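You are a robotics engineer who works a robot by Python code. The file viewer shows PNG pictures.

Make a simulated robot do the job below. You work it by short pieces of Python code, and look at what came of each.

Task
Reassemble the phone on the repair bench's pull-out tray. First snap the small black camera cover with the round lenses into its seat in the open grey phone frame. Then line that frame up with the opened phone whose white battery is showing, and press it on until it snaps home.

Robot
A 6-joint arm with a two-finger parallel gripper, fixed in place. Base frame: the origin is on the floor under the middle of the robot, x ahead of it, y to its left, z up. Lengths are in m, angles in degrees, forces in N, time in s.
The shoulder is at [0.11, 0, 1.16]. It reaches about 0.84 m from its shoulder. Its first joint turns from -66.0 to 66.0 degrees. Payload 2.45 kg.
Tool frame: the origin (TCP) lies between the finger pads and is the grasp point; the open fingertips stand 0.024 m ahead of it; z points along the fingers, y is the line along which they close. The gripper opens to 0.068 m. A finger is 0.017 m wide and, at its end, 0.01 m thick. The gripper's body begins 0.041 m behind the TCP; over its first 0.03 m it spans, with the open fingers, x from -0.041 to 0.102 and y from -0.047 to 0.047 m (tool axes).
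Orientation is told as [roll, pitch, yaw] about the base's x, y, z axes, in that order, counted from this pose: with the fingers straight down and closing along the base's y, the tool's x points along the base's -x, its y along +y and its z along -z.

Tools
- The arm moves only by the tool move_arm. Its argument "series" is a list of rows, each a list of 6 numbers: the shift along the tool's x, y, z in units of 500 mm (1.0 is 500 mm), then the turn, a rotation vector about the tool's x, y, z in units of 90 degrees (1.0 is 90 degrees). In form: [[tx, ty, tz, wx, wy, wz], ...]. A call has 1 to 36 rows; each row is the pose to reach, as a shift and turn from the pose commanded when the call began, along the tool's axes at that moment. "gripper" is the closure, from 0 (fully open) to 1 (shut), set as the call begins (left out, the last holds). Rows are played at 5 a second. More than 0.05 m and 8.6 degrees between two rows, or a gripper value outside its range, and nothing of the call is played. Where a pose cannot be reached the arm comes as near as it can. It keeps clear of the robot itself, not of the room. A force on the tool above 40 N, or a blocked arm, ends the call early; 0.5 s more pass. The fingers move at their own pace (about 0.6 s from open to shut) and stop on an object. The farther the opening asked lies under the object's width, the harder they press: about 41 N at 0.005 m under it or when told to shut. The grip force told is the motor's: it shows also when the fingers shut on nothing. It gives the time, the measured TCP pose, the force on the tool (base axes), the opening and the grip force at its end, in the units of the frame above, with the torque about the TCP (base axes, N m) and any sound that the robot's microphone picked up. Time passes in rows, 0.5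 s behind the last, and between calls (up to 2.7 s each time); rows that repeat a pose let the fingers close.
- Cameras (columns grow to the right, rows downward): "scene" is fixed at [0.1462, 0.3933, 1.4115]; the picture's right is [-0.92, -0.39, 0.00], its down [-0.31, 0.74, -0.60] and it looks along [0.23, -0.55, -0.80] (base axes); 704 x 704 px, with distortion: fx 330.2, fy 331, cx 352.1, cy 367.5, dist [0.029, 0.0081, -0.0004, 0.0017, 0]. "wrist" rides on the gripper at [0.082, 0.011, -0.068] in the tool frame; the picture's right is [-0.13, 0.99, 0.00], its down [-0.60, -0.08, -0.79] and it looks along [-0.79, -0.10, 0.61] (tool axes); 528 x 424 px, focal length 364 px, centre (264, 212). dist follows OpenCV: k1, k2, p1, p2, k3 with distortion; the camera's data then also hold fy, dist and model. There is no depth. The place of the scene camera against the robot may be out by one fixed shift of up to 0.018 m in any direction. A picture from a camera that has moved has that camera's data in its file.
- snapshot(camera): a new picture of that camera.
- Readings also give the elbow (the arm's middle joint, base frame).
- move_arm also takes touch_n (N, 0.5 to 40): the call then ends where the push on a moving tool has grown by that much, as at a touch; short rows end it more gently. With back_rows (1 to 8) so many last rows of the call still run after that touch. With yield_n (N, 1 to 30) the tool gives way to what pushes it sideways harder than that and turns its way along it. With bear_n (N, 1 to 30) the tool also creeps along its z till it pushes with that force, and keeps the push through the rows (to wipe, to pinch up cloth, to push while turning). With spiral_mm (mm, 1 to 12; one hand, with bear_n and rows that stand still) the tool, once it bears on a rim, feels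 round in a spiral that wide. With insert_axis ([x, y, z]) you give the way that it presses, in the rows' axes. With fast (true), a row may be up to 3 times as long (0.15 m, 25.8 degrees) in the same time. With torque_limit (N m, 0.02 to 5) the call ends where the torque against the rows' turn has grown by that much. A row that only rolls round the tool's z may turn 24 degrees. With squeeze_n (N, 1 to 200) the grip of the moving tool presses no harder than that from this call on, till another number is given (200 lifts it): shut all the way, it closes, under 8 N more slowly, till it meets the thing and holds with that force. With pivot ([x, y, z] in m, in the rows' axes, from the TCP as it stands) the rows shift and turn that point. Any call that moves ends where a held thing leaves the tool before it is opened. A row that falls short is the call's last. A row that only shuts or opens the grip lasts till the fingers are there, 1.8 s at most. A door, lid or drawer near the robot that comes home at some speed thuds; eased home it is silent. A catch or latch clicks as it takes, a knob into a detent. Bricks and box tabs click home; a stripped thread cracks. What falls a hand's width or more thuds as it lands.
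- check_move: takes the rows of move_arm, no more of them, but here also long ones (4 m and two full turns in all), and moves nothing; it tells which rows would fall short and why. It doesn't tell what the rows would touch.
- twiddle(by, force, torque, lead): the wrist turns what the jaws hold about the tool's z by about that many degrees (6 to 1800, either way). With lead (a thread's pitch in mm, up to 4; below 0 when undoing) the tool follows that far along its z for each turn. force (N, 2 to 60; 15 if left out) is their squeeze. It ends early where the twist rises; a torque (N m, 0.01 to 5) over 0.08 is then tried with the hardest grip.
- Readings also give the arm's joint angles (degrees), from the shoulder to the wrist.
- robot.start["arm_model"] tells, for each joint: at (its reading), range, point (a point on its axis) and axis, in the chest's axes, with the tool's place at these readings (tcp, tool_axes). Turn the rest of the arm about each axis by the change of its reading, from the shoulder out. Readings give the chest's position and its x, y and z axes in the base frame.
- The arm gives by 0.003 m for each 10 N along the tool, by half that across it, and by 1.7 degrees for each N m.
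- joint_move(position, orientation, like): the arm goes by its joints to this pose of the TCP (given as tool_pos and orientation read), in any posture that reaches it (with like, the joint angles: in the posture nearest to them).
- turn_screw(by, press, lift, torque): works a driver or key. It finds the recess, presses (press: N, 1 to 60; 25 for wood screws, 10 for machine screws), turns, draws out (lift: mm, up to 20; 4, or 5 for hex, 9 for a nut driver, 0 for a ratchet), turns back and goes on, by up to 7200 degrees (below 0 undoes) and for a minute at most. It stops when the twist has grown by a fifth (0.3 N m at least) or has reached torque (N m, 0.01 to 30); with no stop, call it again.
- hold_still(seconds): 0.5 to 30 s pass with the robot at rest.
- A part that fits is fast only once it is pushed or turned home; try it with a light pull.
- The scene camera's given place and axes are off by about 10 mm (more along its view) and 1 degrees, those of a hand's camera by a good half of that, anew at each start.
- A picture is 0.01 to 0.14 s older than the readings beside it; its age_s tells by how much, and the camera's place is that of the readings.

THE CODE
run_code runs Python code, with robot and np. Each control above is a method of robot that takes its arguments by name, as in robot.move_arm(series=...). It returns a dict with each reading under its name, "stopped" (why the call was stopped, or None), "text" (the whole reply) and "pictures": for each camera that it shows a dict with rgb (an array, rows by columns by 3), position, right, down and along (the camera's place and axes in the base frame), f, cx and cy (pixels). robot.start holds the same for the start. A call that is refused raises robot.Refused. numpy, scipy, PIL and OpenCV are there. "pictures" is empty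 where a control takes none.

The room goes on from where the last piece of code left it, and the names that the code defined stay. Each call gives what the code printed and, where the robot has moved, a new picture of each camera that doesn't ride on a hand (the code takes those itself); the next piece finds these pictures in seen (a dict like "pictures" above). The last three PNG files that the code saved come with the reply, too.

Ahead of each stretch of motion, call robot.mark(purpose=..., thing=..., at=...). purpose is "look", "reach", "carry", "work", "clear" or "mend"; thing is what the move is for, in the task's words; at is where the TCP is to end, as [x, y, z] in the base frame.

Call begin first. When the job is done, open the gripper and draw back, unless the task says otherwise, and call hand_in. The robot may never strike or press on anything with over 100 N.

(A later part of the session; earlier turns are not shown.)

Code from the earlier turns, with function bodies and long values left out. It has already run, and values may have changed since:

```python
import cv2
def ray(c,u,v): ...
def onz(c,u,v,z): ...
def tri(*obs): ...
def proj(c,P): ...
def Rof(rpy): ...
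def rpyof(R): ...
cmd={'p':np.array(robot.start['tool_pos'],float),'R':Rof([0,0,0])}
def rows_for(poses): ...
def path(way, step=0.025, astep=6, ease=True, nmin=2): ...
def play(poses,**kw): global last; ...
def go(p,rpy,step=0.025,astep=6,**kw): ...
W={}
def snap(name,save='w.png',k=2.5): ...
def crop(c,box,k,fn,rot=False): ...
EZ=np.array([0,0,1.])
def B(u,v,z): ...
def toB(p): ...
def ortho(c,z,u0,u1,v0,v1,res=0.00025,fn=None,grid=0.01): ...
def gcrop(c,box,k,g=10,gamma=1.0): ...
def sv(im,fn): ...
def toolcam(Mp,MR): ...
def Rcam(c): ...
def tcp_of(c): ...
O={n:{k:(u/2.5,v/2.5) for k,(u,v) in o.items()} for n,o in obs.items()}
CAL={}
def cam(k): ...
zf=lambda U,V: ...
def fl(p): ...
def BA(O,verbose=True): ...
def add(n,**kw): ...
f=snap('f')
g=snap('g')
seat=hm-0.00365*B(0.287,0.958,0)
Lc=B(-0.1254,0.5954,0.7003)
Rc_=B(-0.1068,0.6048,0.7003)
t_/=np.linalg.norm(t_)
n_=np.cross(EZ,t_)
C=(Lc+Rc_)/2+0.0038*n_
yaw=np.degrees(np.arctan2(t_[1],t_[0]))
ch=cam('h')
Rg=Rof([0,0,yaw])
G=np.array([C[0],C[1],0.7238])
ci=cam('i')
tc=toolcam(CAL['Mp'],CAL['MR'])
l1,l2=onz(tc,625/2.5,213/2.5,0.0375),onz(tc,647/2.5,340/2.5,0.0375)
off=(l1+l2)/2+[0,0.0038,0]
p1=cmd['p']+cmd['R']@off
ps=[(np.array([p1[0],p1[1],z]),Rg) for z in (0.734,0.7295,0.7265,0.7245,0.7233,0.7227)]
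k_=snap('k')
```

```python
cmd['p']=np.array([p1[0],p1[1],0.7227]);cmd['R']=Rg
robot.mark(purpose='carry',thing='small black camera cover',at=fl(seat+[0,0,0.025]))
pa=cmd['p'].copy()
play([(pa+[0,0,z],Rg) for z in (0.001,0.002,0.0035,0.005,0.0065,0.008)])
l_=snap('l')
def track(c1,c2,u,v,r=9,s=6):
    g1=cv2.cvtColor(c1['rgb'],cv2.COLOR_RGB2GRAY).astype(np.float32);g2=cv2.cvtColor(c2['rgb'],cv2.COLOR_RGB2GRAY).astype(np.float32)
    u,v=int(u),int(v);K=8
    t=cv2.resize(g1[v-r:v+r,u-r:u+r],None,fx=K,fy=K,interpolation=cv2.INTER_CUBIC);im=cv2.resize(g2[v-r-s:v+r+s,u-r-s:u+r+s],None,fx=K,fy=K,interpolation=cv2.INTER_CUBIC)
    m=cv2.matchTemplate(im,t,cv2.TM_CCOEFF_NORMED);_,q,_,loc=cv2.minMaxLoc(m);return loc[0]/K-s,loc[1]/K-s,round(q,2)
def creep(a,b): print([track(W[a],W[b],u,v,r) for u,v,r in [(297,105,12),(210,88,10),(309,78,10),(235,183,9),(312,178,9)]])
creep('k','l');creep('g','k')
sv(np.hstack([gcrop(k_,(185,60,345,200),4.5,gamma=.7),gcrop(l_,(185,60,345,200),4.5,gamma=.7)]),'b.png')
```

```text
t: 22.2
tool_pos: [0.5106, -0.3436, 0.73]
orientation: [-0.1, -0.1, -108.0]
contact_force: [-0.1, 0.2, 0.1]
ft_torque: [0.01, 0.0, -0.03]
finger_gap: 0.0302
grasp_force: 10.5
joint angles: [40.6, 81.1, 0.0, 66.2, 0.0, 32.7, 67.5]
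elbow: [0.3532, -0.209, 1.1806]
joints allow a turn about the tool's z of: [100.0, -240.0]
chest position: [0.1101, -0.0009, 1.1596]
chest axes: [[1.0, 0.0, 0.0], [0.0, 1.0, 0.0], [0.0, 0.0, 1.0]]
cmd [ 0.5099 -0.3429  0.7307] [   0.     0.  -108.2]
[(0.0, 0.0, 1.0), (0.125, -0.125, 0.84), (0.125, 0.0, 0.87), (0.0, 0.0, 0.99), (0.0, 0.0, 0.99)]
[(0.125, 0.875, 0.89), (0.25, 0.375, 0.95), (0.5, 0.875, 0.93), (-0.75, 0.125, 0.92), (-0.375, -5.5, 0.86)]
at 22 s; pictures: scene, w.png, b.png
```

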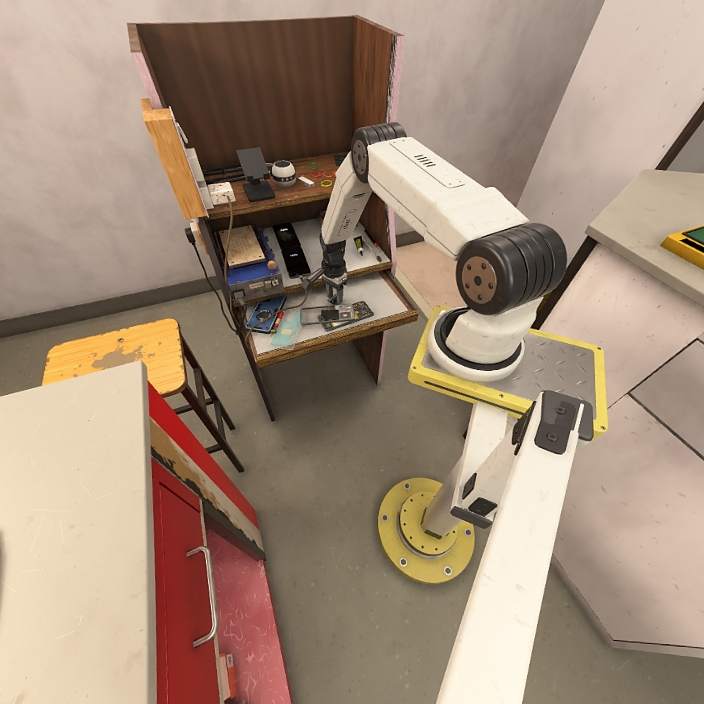

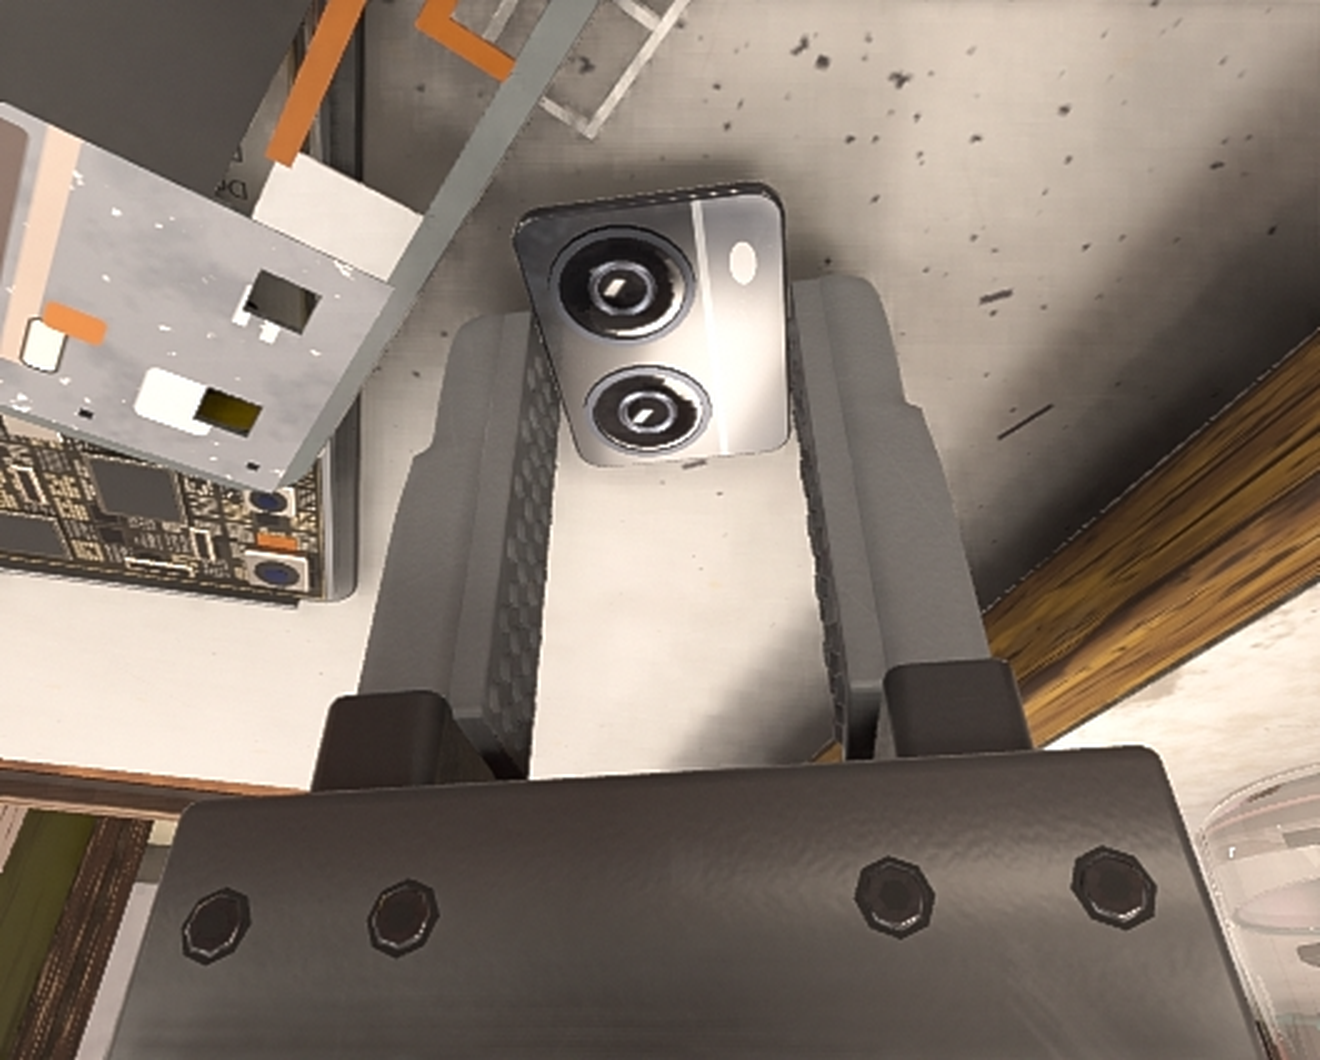

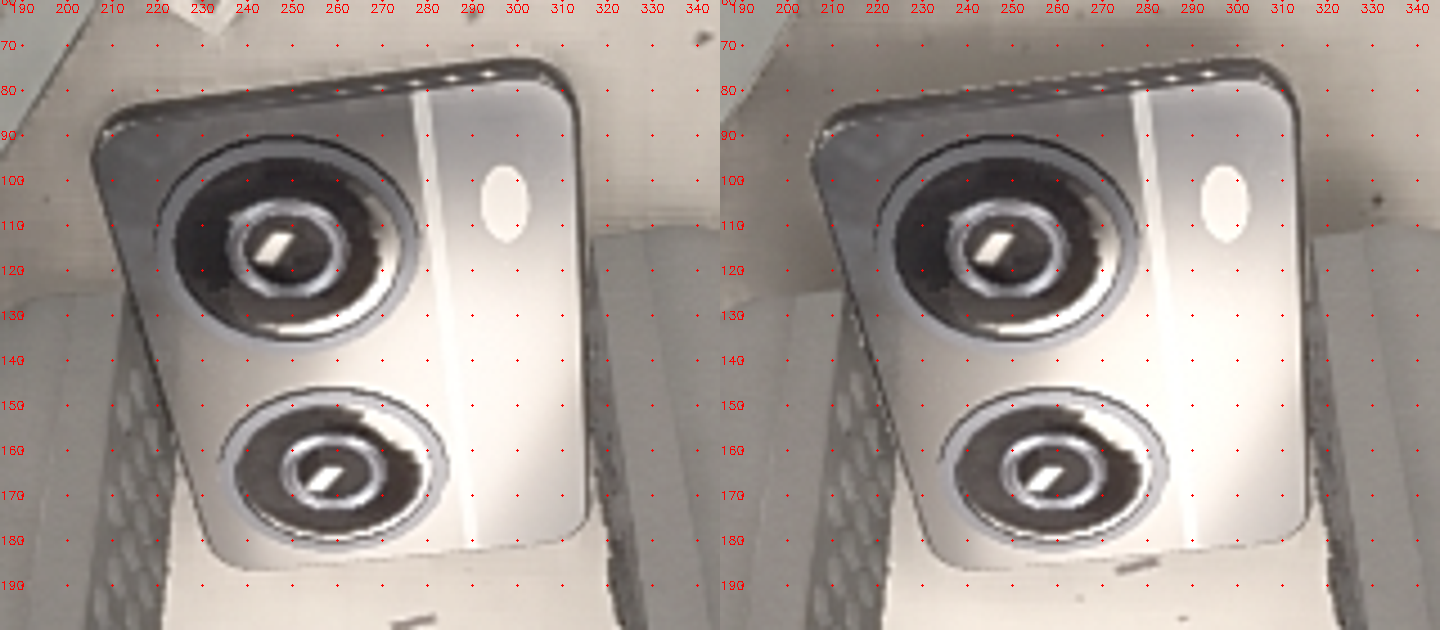

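```python
P=CAL['P'];hm=(P['holeL']+P['holeR'])/2;dv=P['holeL']-P['holeR'];yaw2=np.degrees(np.arctan2(dv[1],dv[0]));print(yaw2)
seat=hm-0.0038*B(0.287,0.958,0)
pa=cmd['p'].copy();pb=seat+[0,0,0.0255+0.016]
ps=[(pa+[0,0,0.003],Rg),(pa+[0,0,0.007],Rg)]
n=26
for i in range(1,n+1):
    t=i/n;e_=0.3*t+0.7*(0.5-0.5*np.cos(np.pi*t));hh=1-(1-t)**6
    p=pa+(pb-pa)*e_;p[2]=pa[2]+0.008+(pb[2]-pa[2]-0.008)*hh
    ps.append((p,Rof([0,0,yaw+(yaw2-yaw)*e_])))
r=play(ps);m_=snap('m');creep('l','m')
```

```text
28.01125117994768
t: 28.1
tool_pos: [0.4634, -0.3163, 0.7514]
orientation: [-0.2, 0.0, 27.8]
contact_force: [-0.9, -0.6, -0.2]
ft_torque: [-0.01, 0.04, -0.02]
finger_gap: 0.0302
grasp_force: 9.8
joint angles: [41.8, 71.6, 0.0, 84.8, 0.1, 23.4, -69.7]
elbow: [0.3399, -0.2058, 1.2327]
joints allow a turn about the tool's z of: [240.0, -100.0]
chest position: [0.1101, -0.0009, 1.1596]
chest axes: [[1.0, 0.0, 0.0], [0.0, 1.0, 0.0], [0.0, 0.0, 1.0]]
cmd [ 0.4633 -0.3156  0.7524] [ 0.  0. 28.]
[(0.0, -0.25, 0.8), (-0.125, 0.25, 0.57), (-0.375, 0.25, 0.45), (0.625, 0.0, 0.71), (1.75, 6.0, 0.54)]
at 28 s; pictures: scene, w.png
```

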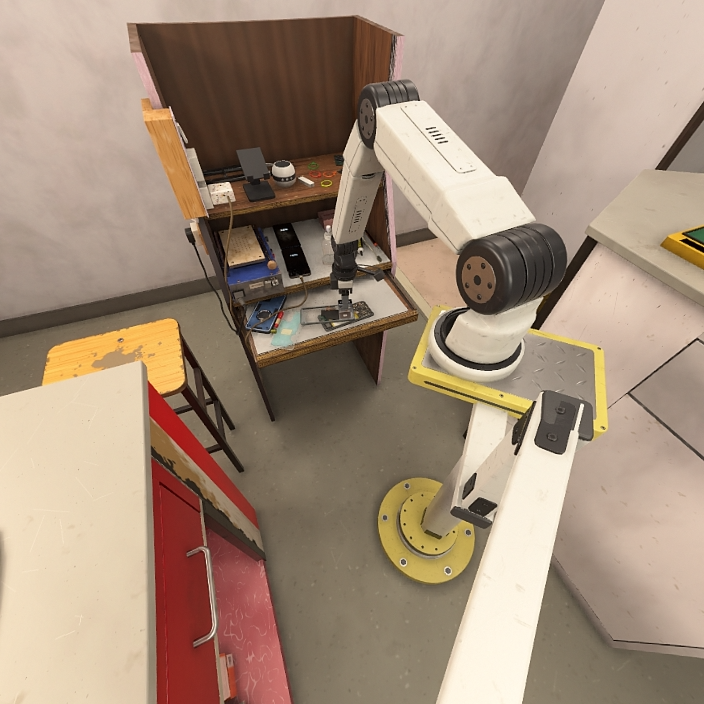

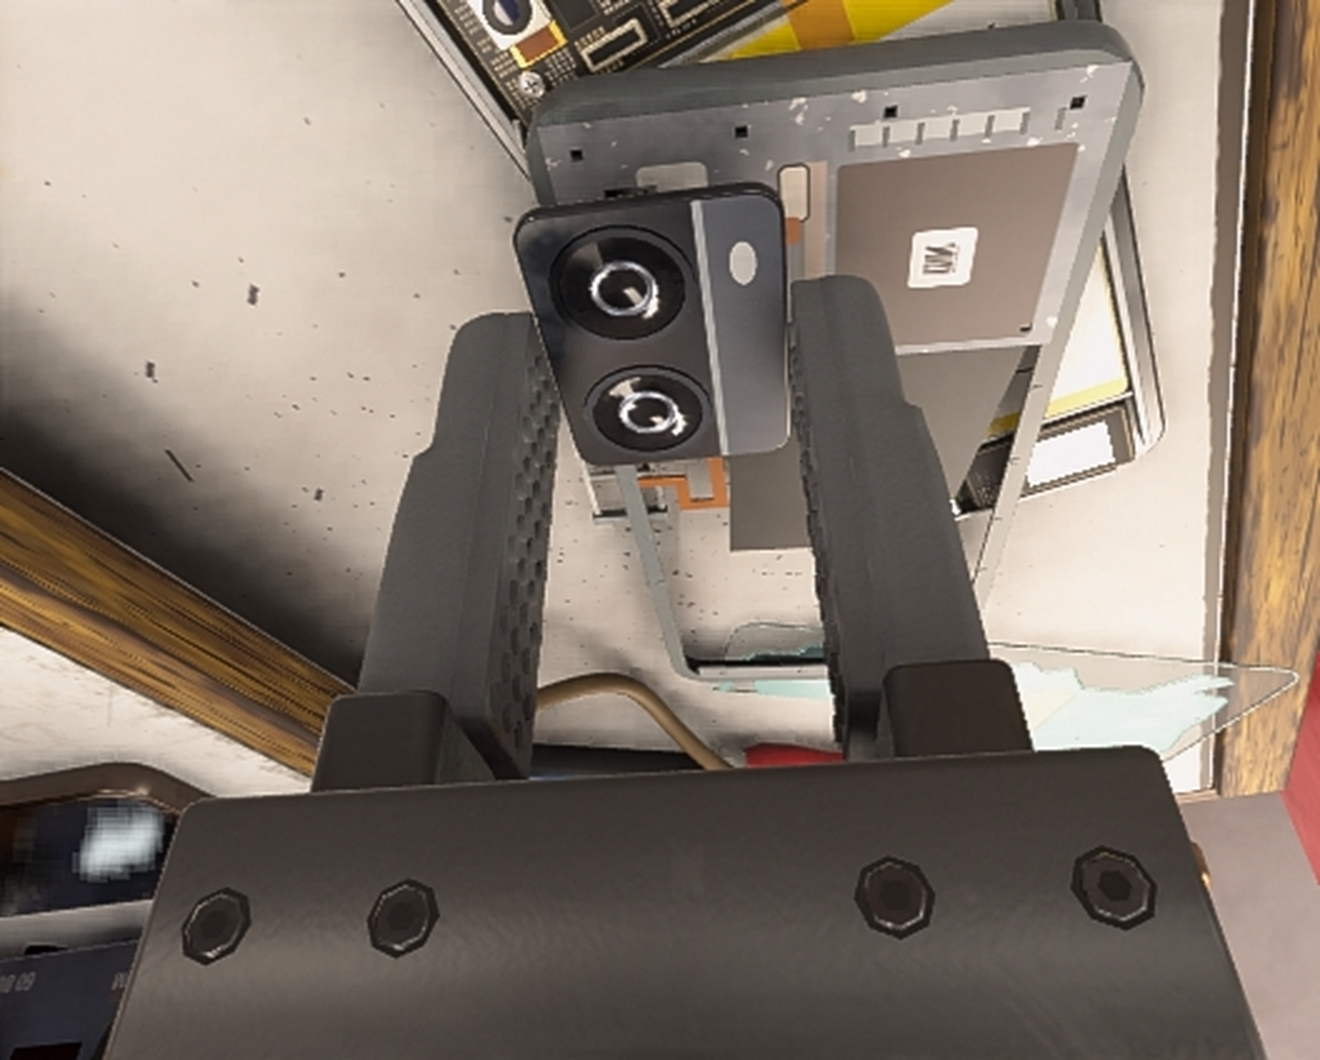

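```python
for n,uv in {'scr1':(576,155),'scr2':(891,112),'QR':(942,258),'speck':(253,294),'speck3':(151,370),'speck4':(178,465),'sp5':(318,495)}.items(): add(n,m=uv)
add('scr3',m=(741,132),b=(514,229),d=(128,460),e=(74,515),h=(192,146))
add('scr4',m=(1077,103),a=(588,437),b=(402,9),c=(302,309))
add('scr5',m=(1025,328),a=(745,454),c=(337,131))
BA(O)
P=CAL['P'];cm=cam('m');ce=cam('e');tc=toolcam(CAL['Mp'],CAL['MR'])
def intool(c,p): return c['R'].T@(p-c['tcp'])
for n in('lensL','lensR','flash','speck','sp5','sp6'): print('e',n,(intool(ce,P[n])*1e3).round(1))
for n in('holeR','holeL','scr1','scr4'): print('m',n,(intool(cm,P[n])*1e3).round(1))
zc=np.mean([intool(ce,P[n])[2] for n in('lensL','lensR')])
print(onz(tc,249.3,115.2,zc)*1e3,onz(tc,259.3,165.3,zc)*1e3)
Q=toB([P[n] for n in('QR','scr1','scr2','scr3','scr4','scr5','holeR','holeL')])
co=np.linalg.lstsq(np.c_[Q[:,:2],np.ones(len(Q))],Q[:,2],rcond=None)[0];print(co)
sv(np.hstack([ortho(cam(k),zf,-0.15,-0.07,0.485,0.585,0.0001,grid=0.01) for k in 'cm']),'b.png')
```

```text
mount d mm [-3.74 -2.18  3.52] deg [-0.17 -0.39  0.14] sd [0.55 0.29 0.83] [0.09 0.17 0.15] rms 0.49
a [ 0.6  0.3 -0.4] [-0.03 -0.02  0.06] tcp [-126.2  447.3  801.4] [  0.19  12.03 -44.71] cmd [-127.3  445.5  800. ] meas [-125.2  446.7  801.4]
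b [-0.4 -0.2 -0. ] [ 0.07  0.05 -0.06] tcp [-119.8  536.2  786.2] [-4.000e-02  1.800e-01 -7.207e+01] cmd [-120.  535.  785.] meas [-120.   536.6  786.5]
c [0.5 0.  0.2] [-0.02 -0.04  0.02] tcp [-135.4  556.6  776.6] [-1.9000e-01  1.1000e-01 -1.1815e+02] cmd [-135.  555.  775.] meas [-135.   557.   776.1]
d [-0.5  0.1 -0. ] [-0. -0. -0.] tcp [-120.6  607.8  735.3] [-2.5000e-01  1.1000e-01 -1.1818e+02] cmd [-120.4  608.2  735.5] meas [-120.2  608.3  735.8]
e [ 0.1 -0.   0.2] [-0.01  0.02 -0.02] tcp [-119.2  610.5  723.9] [-1.7000e-01  4.0000e-02 -1.1814e+02] cmd [-118.2  610.4  723.8] meas [-118.2  610.4  723.8]
h [ 0.4 -0.3 -0.4] [-0.01 -0.01 -0.  ] tcp [-115.3  593.   762.6] [ 2.200e-01 -5.000e-02 -9.165e+01] cmd [-114.5  592.9  764. ] meas [-114.5  592.9  764. ]
m [-1.   0.1  0.4] [0.03 0.   0.05] tcp [-103.5  550.9  752.4] [-0.21 -0.03 27.87] cmd [-104.4  550.8  752.4] meas [-104.   551.3  751.4]
QR [-117.2  516.4  713. ] [0.1, 0.1, 0.5, 0.3]
scr1 [-83.7 554.4 712. ] [0.2, 0.0, 0.2, 0.1, 0.2, 0.2, 0.1]
scr2 [-93.6 517.9 713.7] [0.1, 0.0, 0.1, 0.1]
holeR [-93.6 551.3 711.5] [0.3, 0.1, 0.1, 0.1, 0.2, 0.2]
holeL [-113.7  557.5  710.8] [0.2, 0.3, 0.3, 0.2, 0.1, 0.0]
orange [-104.2  535.4  712.5] [0.3, 0.1, 0.3, 0.1, 0.2, 0.2]
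lensR [-108.3  609.6  700.4] [0.4, 0.3, 0.1, 0.3]
lensL [-128.4  603.5  700.1] [0.2, 0.3, 1.0, 0.1, 0.5]
flash [-134.4  616.5  700.6] [0.1, 0.2, 0.2, 0.2, 0.1]
pcam1 [-46.7 556.4 705.4] [0.1, 0.2, 0.5, 0.4, 0.2]
pcam2 [-67.5 555.  705.4] [1.0, 0.4, 0.1, 0.4, 0.1, 0.3]
chip [-61.6 535.  703.6] [0.4, 0.2, 0.6]
chip2 [-67.3 510.1 703.4] [0.0, 0.0]
speck [-89.8 617.7 698.4] [0.1, 0.1, 0.1, 0.1, 0.1, 0.2]
speck2 [-176.9  616.7  699.1] [0.1, 0.0]
speck3 [-94.7 645.8 698.7] [0.2, 0.1, 0.1]
speck4 [-115.2  662.   698.3] [0.3, 0.1, 0.3, 0.1, 0.1, 0.1]
sp5 [-133.8  643.1  698.6] [0.1, 0.3, 0.1, 0.2, 0.1]
sp6 [-153.4  607.5  698. ] [0.3, 0.2, 0.2]
sp7 [-157.8  634.7  698.7] [0.3, 0.0, 0.1, 0.0]
scr3 [-88.9 534.7 713. ] [0.1, 0.1, 0.1, 0.2, 0.3]
scr4 [-100.9  498.2  714.7] [0.1, 0.2, 0.1, 0.2]
scr5 [-134.5  507.6  713.2] [0.3, 1.0, 0.2]
e lensL [10.8 -4.  23.8]
e lensR [-10.2  -4.   23.5]
e flash [12.7 10.3 23.3]
e speck [-30.3  -1.5  25.4]
e sp5 [ 4.5 35.5 25.2]
e sp6 [33.5  7.2 25.9]
m holeR [ 9.4 -3.2 41. ]
m holeL [-11.6  -3.1  41.7]
m scr1 [17.9 -9.  40.5]
m scr4 [18.1 49.8 37.6]
[10.15538566 -4.08848928 23.65725536] [-11.09863311  -4.15063602  23.65725536]
[ 0.02990234 -0.06070311  0.7479706 ]
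at 28 s; pictures: b.png
```

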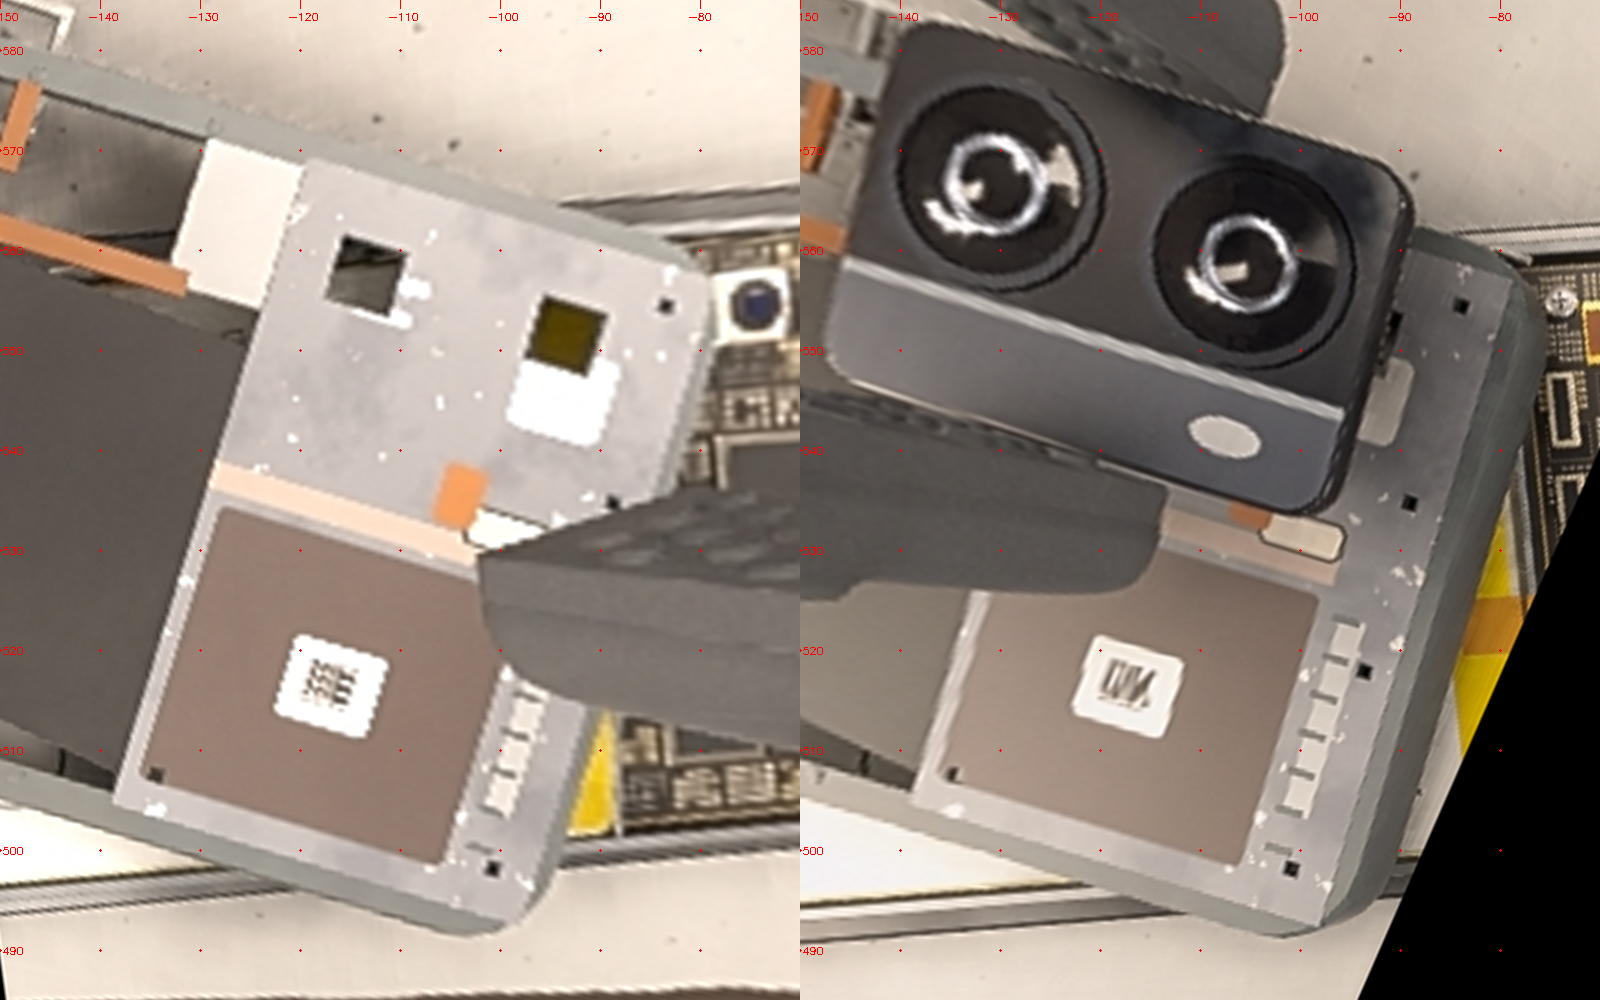

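```python
Rs=Rof([0,0,yaw2+0.3])
p2=cmd['p']+cmd['R']@np.array([-0.00045,0.00115,0])
ps=[(p2-[0,0,dz],Rs) for dz in (0.003,0.007,0.010,0.012,0.0132,0.014,0.0146,0.0152,0.0158,0.0164,0.017,0.0176,0.0182,0.0188,0.0194)]
r=play(ps,touch_n=4);n_c=snap('n');creep('m','n')
```

```text
t: 31.1
tool_pos: [0.4629, -0.3153, 0.7361]
orientation: [-0.1, -0.1, 28.3]
contact_force: [-0.3, -0.3, 1.5]
ft_torque: [0.04, 0.0, -0.01]
finger_gap: 0.0302
grasp_force: 10.0
joint angles: [41.8, 74.2, 0.0, 82.9, 0.1, 22.8, -70.2]
elbow: [0.344, -0.2107, 1.2187]
joints allow a turn about the tool's z of: [240.0, -100.0]
chest position: [0.1101, -0.0009, 1.1596]
chest axes: [[1.0, 0.0, 0.0], [0.0, 1.0, 0.0], [0.0, 0.0, 1.0]]
heard: snap
stopped in row 12: the force on the tool changed by as much as was asked; the commanded pose now lies on the row's line, as far along as the tool got
cmd [ 0.4629 -0.3153  0.7361] [-0.1 -0.1 28.3]
[(0.0, 0.0, 1.0), (-5.5, 2.25, 0.57), (0.25, 0.125, 0.83), (-3.125, -2.875, 0.89), (0.125, -0.125, 0.89)]
at 31 s; pictures: scene, w.png
```

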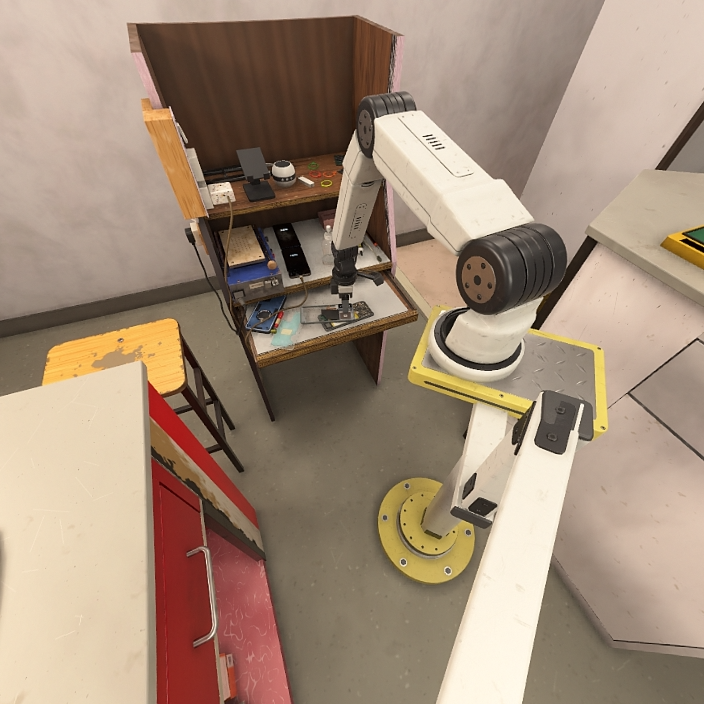

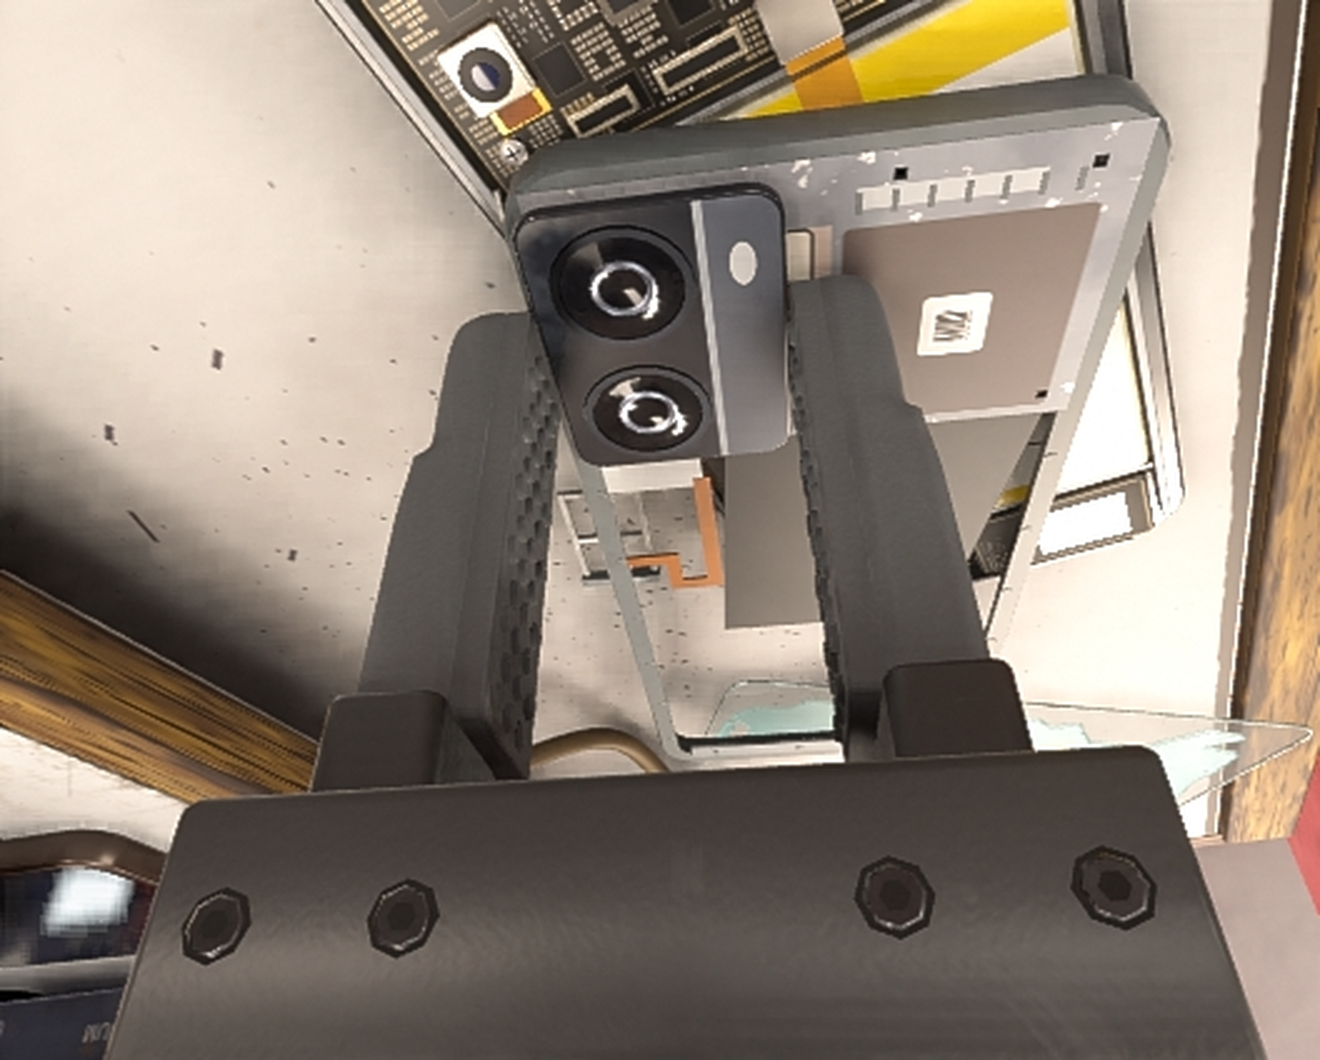

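```python
for n,uv in {'pcam2':(485,74),'speck':(217,359),'speck3':(109,433),'speck4':(143,527),'sp5':(292,555)}.items(): add(n,n=uv)
add('pscrew',m=(531,85),n=(512,153))
add('sp9',m=(455,215),n=(490,285),e=(383,436),h=(0,0));del O['sp9']
BA(O,False);print(toB(CAL['P']['pscrew']),toB(CAL['P']['pcam2']))
box=(-0.21,-0.02,0.47,0.58)
sv(np.vstack([ortho(cam(k),0.7055,*box,0.000135) for k in 'ab']),'a.png')
sv(np.vstack([ortho(cam(k),0.7055,*box,0.000135) for k in 'cn']),'b.png')
```

```text
Traceback (most recent call last):
  File "code27", line 2, in <module>
    for n,uv in {'pcam2':(485,74),'speck':(217,359),'speck3':(109,433),'speck4':(143,527),'sp5':(292,555)}.items(): add(n,n=uv)
                                                                                                                    ~~~^^^^^^^^
TypeError: add() got multiple values for argument 'n'
at 31 s; pictures: none, as the robot has not moved
```

```python
def add(_n,**kw): O.setdefault(_n,{}).update({k:(u/2.5,v/2.5) for k,(u,v) in kw.items()})
for n,uv in {'pcam2':(485,74),'speck':(217,359),'speck3':(109,433),'speck4':(143,527),'sp5':(292,555)}.items(): add(n,n=uv)
add('pscrew',m=(531,85),n=(512,153))
BA(O,False);print(toB(CAL['P']['pscrew']),toB(CAL['P']['pcam2']))
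box=(-0.21,-0.02,0.47,0.58)
sv(np.vstack([ortho(cam(k),0.7055,*box,0.000135) for k in 'ab']),'a.png')
sv(np.vstack([ortho(cam(k),0.7055,*box,0.000135) for k in 'cn']),'b.png')
```

```text
mount d mm [-3.7  -2.19  3.49] deg [-0.17 -0.4   0.14] sd [0.53 0.28 0.81] [0.09 0.16 0.15] rms 0.48
a [ 0.6  0.2 -0.5] [-0.02 -0.02  0.07] tcp [-126.3  447.3  801.3] [  0.19  12.03 -44.71] cmd [-127.3  445.5  800. ] meas [-125.2  446.7  801.4]
b [-0.3 -0.3 -0.1] [ 0.07  0.04 -0.05] tcp [-119.8  536.3  786.1] [-4.000e-02  1.800e-01 -7.207e+01] cmd [-120.  535.  785.] meas [-120.   536.6  786.5]
c [0.6 0.  0.2] [-0.02 -0.05  0.02] tcp [-135.4  556.6  776.5] [-1.8000e-01  1.1000e-01 -1.1815e+02] cmd [-135.  555.  775.] meas [-135.   557.   776.1]
d [-0.4  0.1 -0.1] [-0. -0. -0.] tcp [-120.7  607.9  735.2] [-2.5000e-01  1.1000e-01 -1.1818e+02] cmd [-120.4  608.2  735.5] meas [-120.2  608.3  735.8]
e [ 0.1 -0.   0.1] [-0.01  0.02 -0.02] tcp [-119.3  610.5  723.9] [-1.7000e-01  4.0000e-02 -1.1814e+02] cmd [-118.2  610.4  723.8] meas [-118.2  610.4  723.8]
h [ 0.5 -0.3 -0.5] [-0.01 -0.02  0.  ] tcp [-115.3  593.   762.6] [ 2.300e-01 -5.000e-02 -9.164e+01] cmd [-114.5  592.9  764. ] meas [-114.5  592.9  764. ]
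m [-0.9  0.1  0.4] [0.03 0.02 0.05] tcp [-103.6  551.   752.4] [-2.100e-01 -1.000e-02  2.787e+01] cmd [-104.4  550.8  752.4] meas [-104.   551.3  751.4]
n [-0.3  0.2  0.3] [-0.   -0.02 -0.01] tcp [-104.   550.2  736.8] [-0.16 -0.05 28.3 ] cmd [-104.4  550.3  736.1] meas [-104.4  550.3  736.1]
[-0.07698735  0.55763624  0.70440983] [-0.06765408  0.55509685  0.70554428]
at 31 s; pictures: a.png, b.png
```

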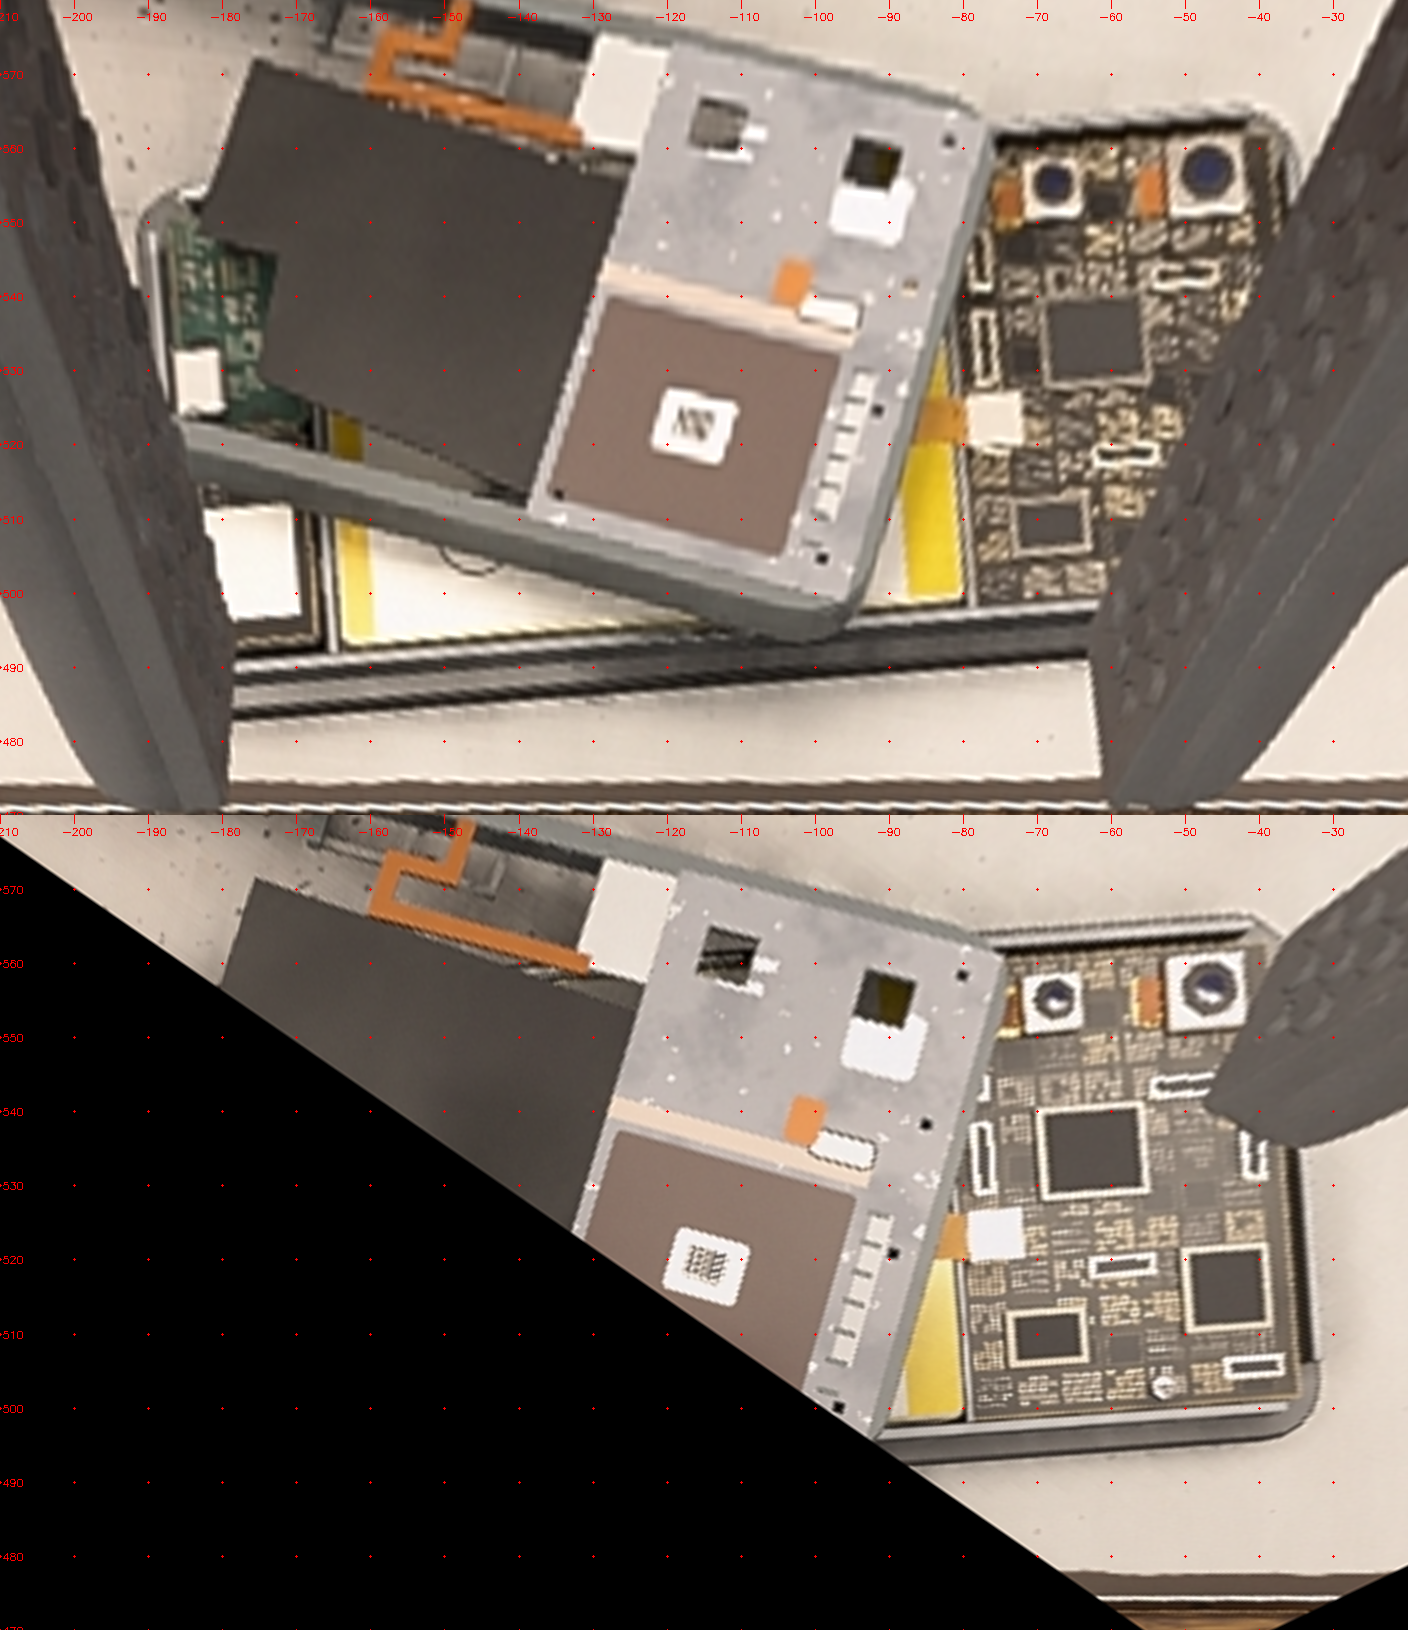

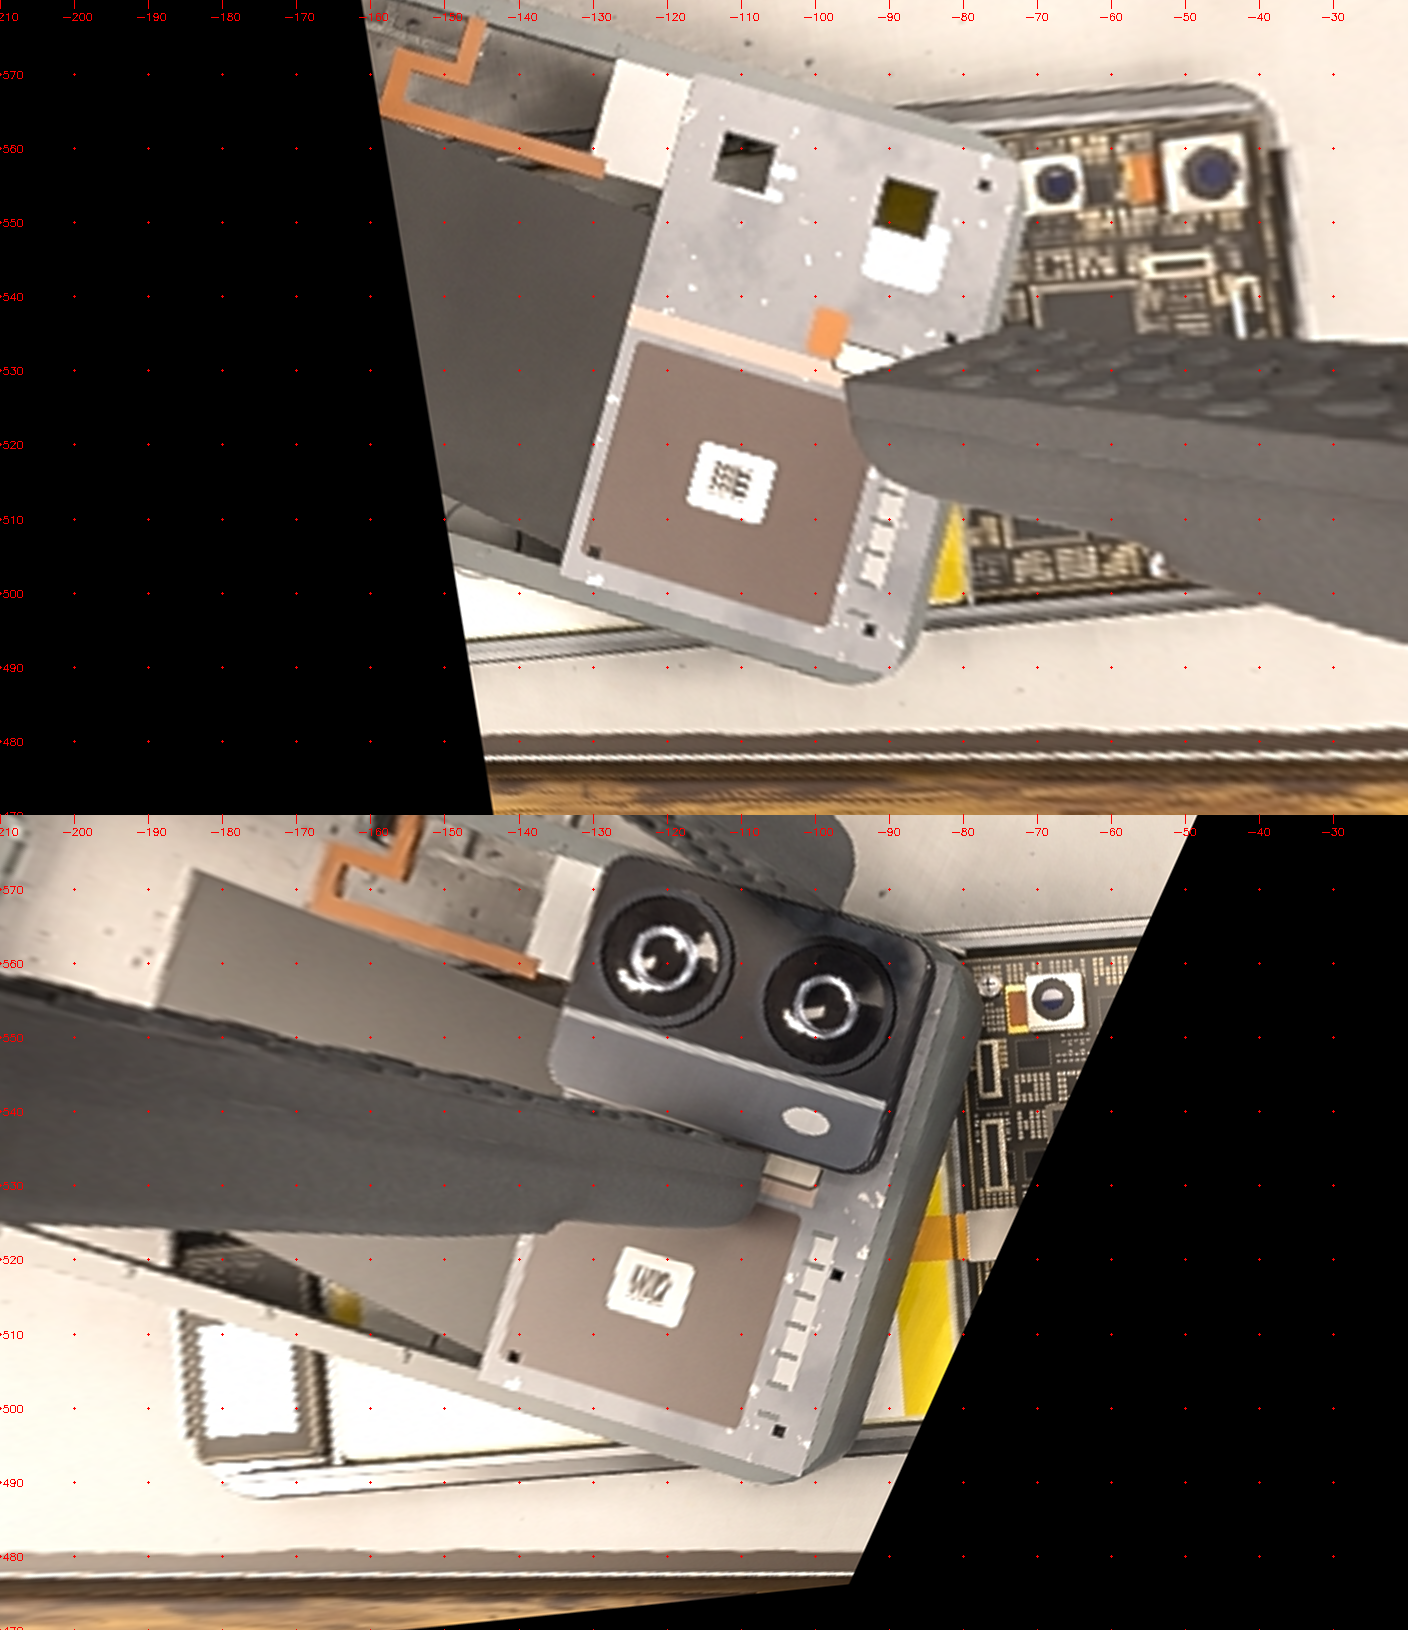

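```python
cmd['p']=np.array([p2[0],p2[1],0.7367]);cmd['R']=Rs
pa=cmd['p'].copy()
robot.mark(purpose='work',thing='camera cover in the grey phone frame',at=fl(pa+[0,0,0.008]))
play([(pa+[0,0,z],Rs) for z in (0.0007,0.002,0.0035,0.005,0.0067,0.008)])
o_=snap('o')
print([track(W['n'],W['o'],u/2.5,v/2.5,r,10) for u,v,r in [(743,262,12),(901,174,6),(1101,161,6),(1041,394,5),(954,323,14),(700,575,8)]])
```

```text
t: 32.6
tool_pos: [0.4633, -0.3152, 0.7455]
orientation: [-0.2, -0.1, 28.3]
contact_force: [0.2, -0.6, 0.1]
ft_torque: [0.0, -0.02, 0.0]
finger_gap: 0.0302
grasp_force: 10.1
joint angles: [41.7, 72.8, 0.0, 84.1, 0.1, 22.9, -70.1]
elbow: [0.3401, -0.2082, 1.2251]
joints allow a turn about the tool's z of: [240.0, -100.0]
chest position: [0.1101, -0.0009, 1.1596]
chest axes: [[1.0, 0.0, 0.0], [0.0, 1.0, 0.0], [0.0, 0.0, 1.0]]
cmd [ 0.4632 -0.3144  0.7447] [ 0.   0.  28.3]
[(0.0, 0.0, 1.0), (0.625, -2.125, 0.99), (1.25, -2.375, 0.89), (0.5, -1.0, 0.88), (1.0, -2.0, 0.92), (0.625, -1.0, 0.89)]
at 33 s; pictures: scene, w.png
```

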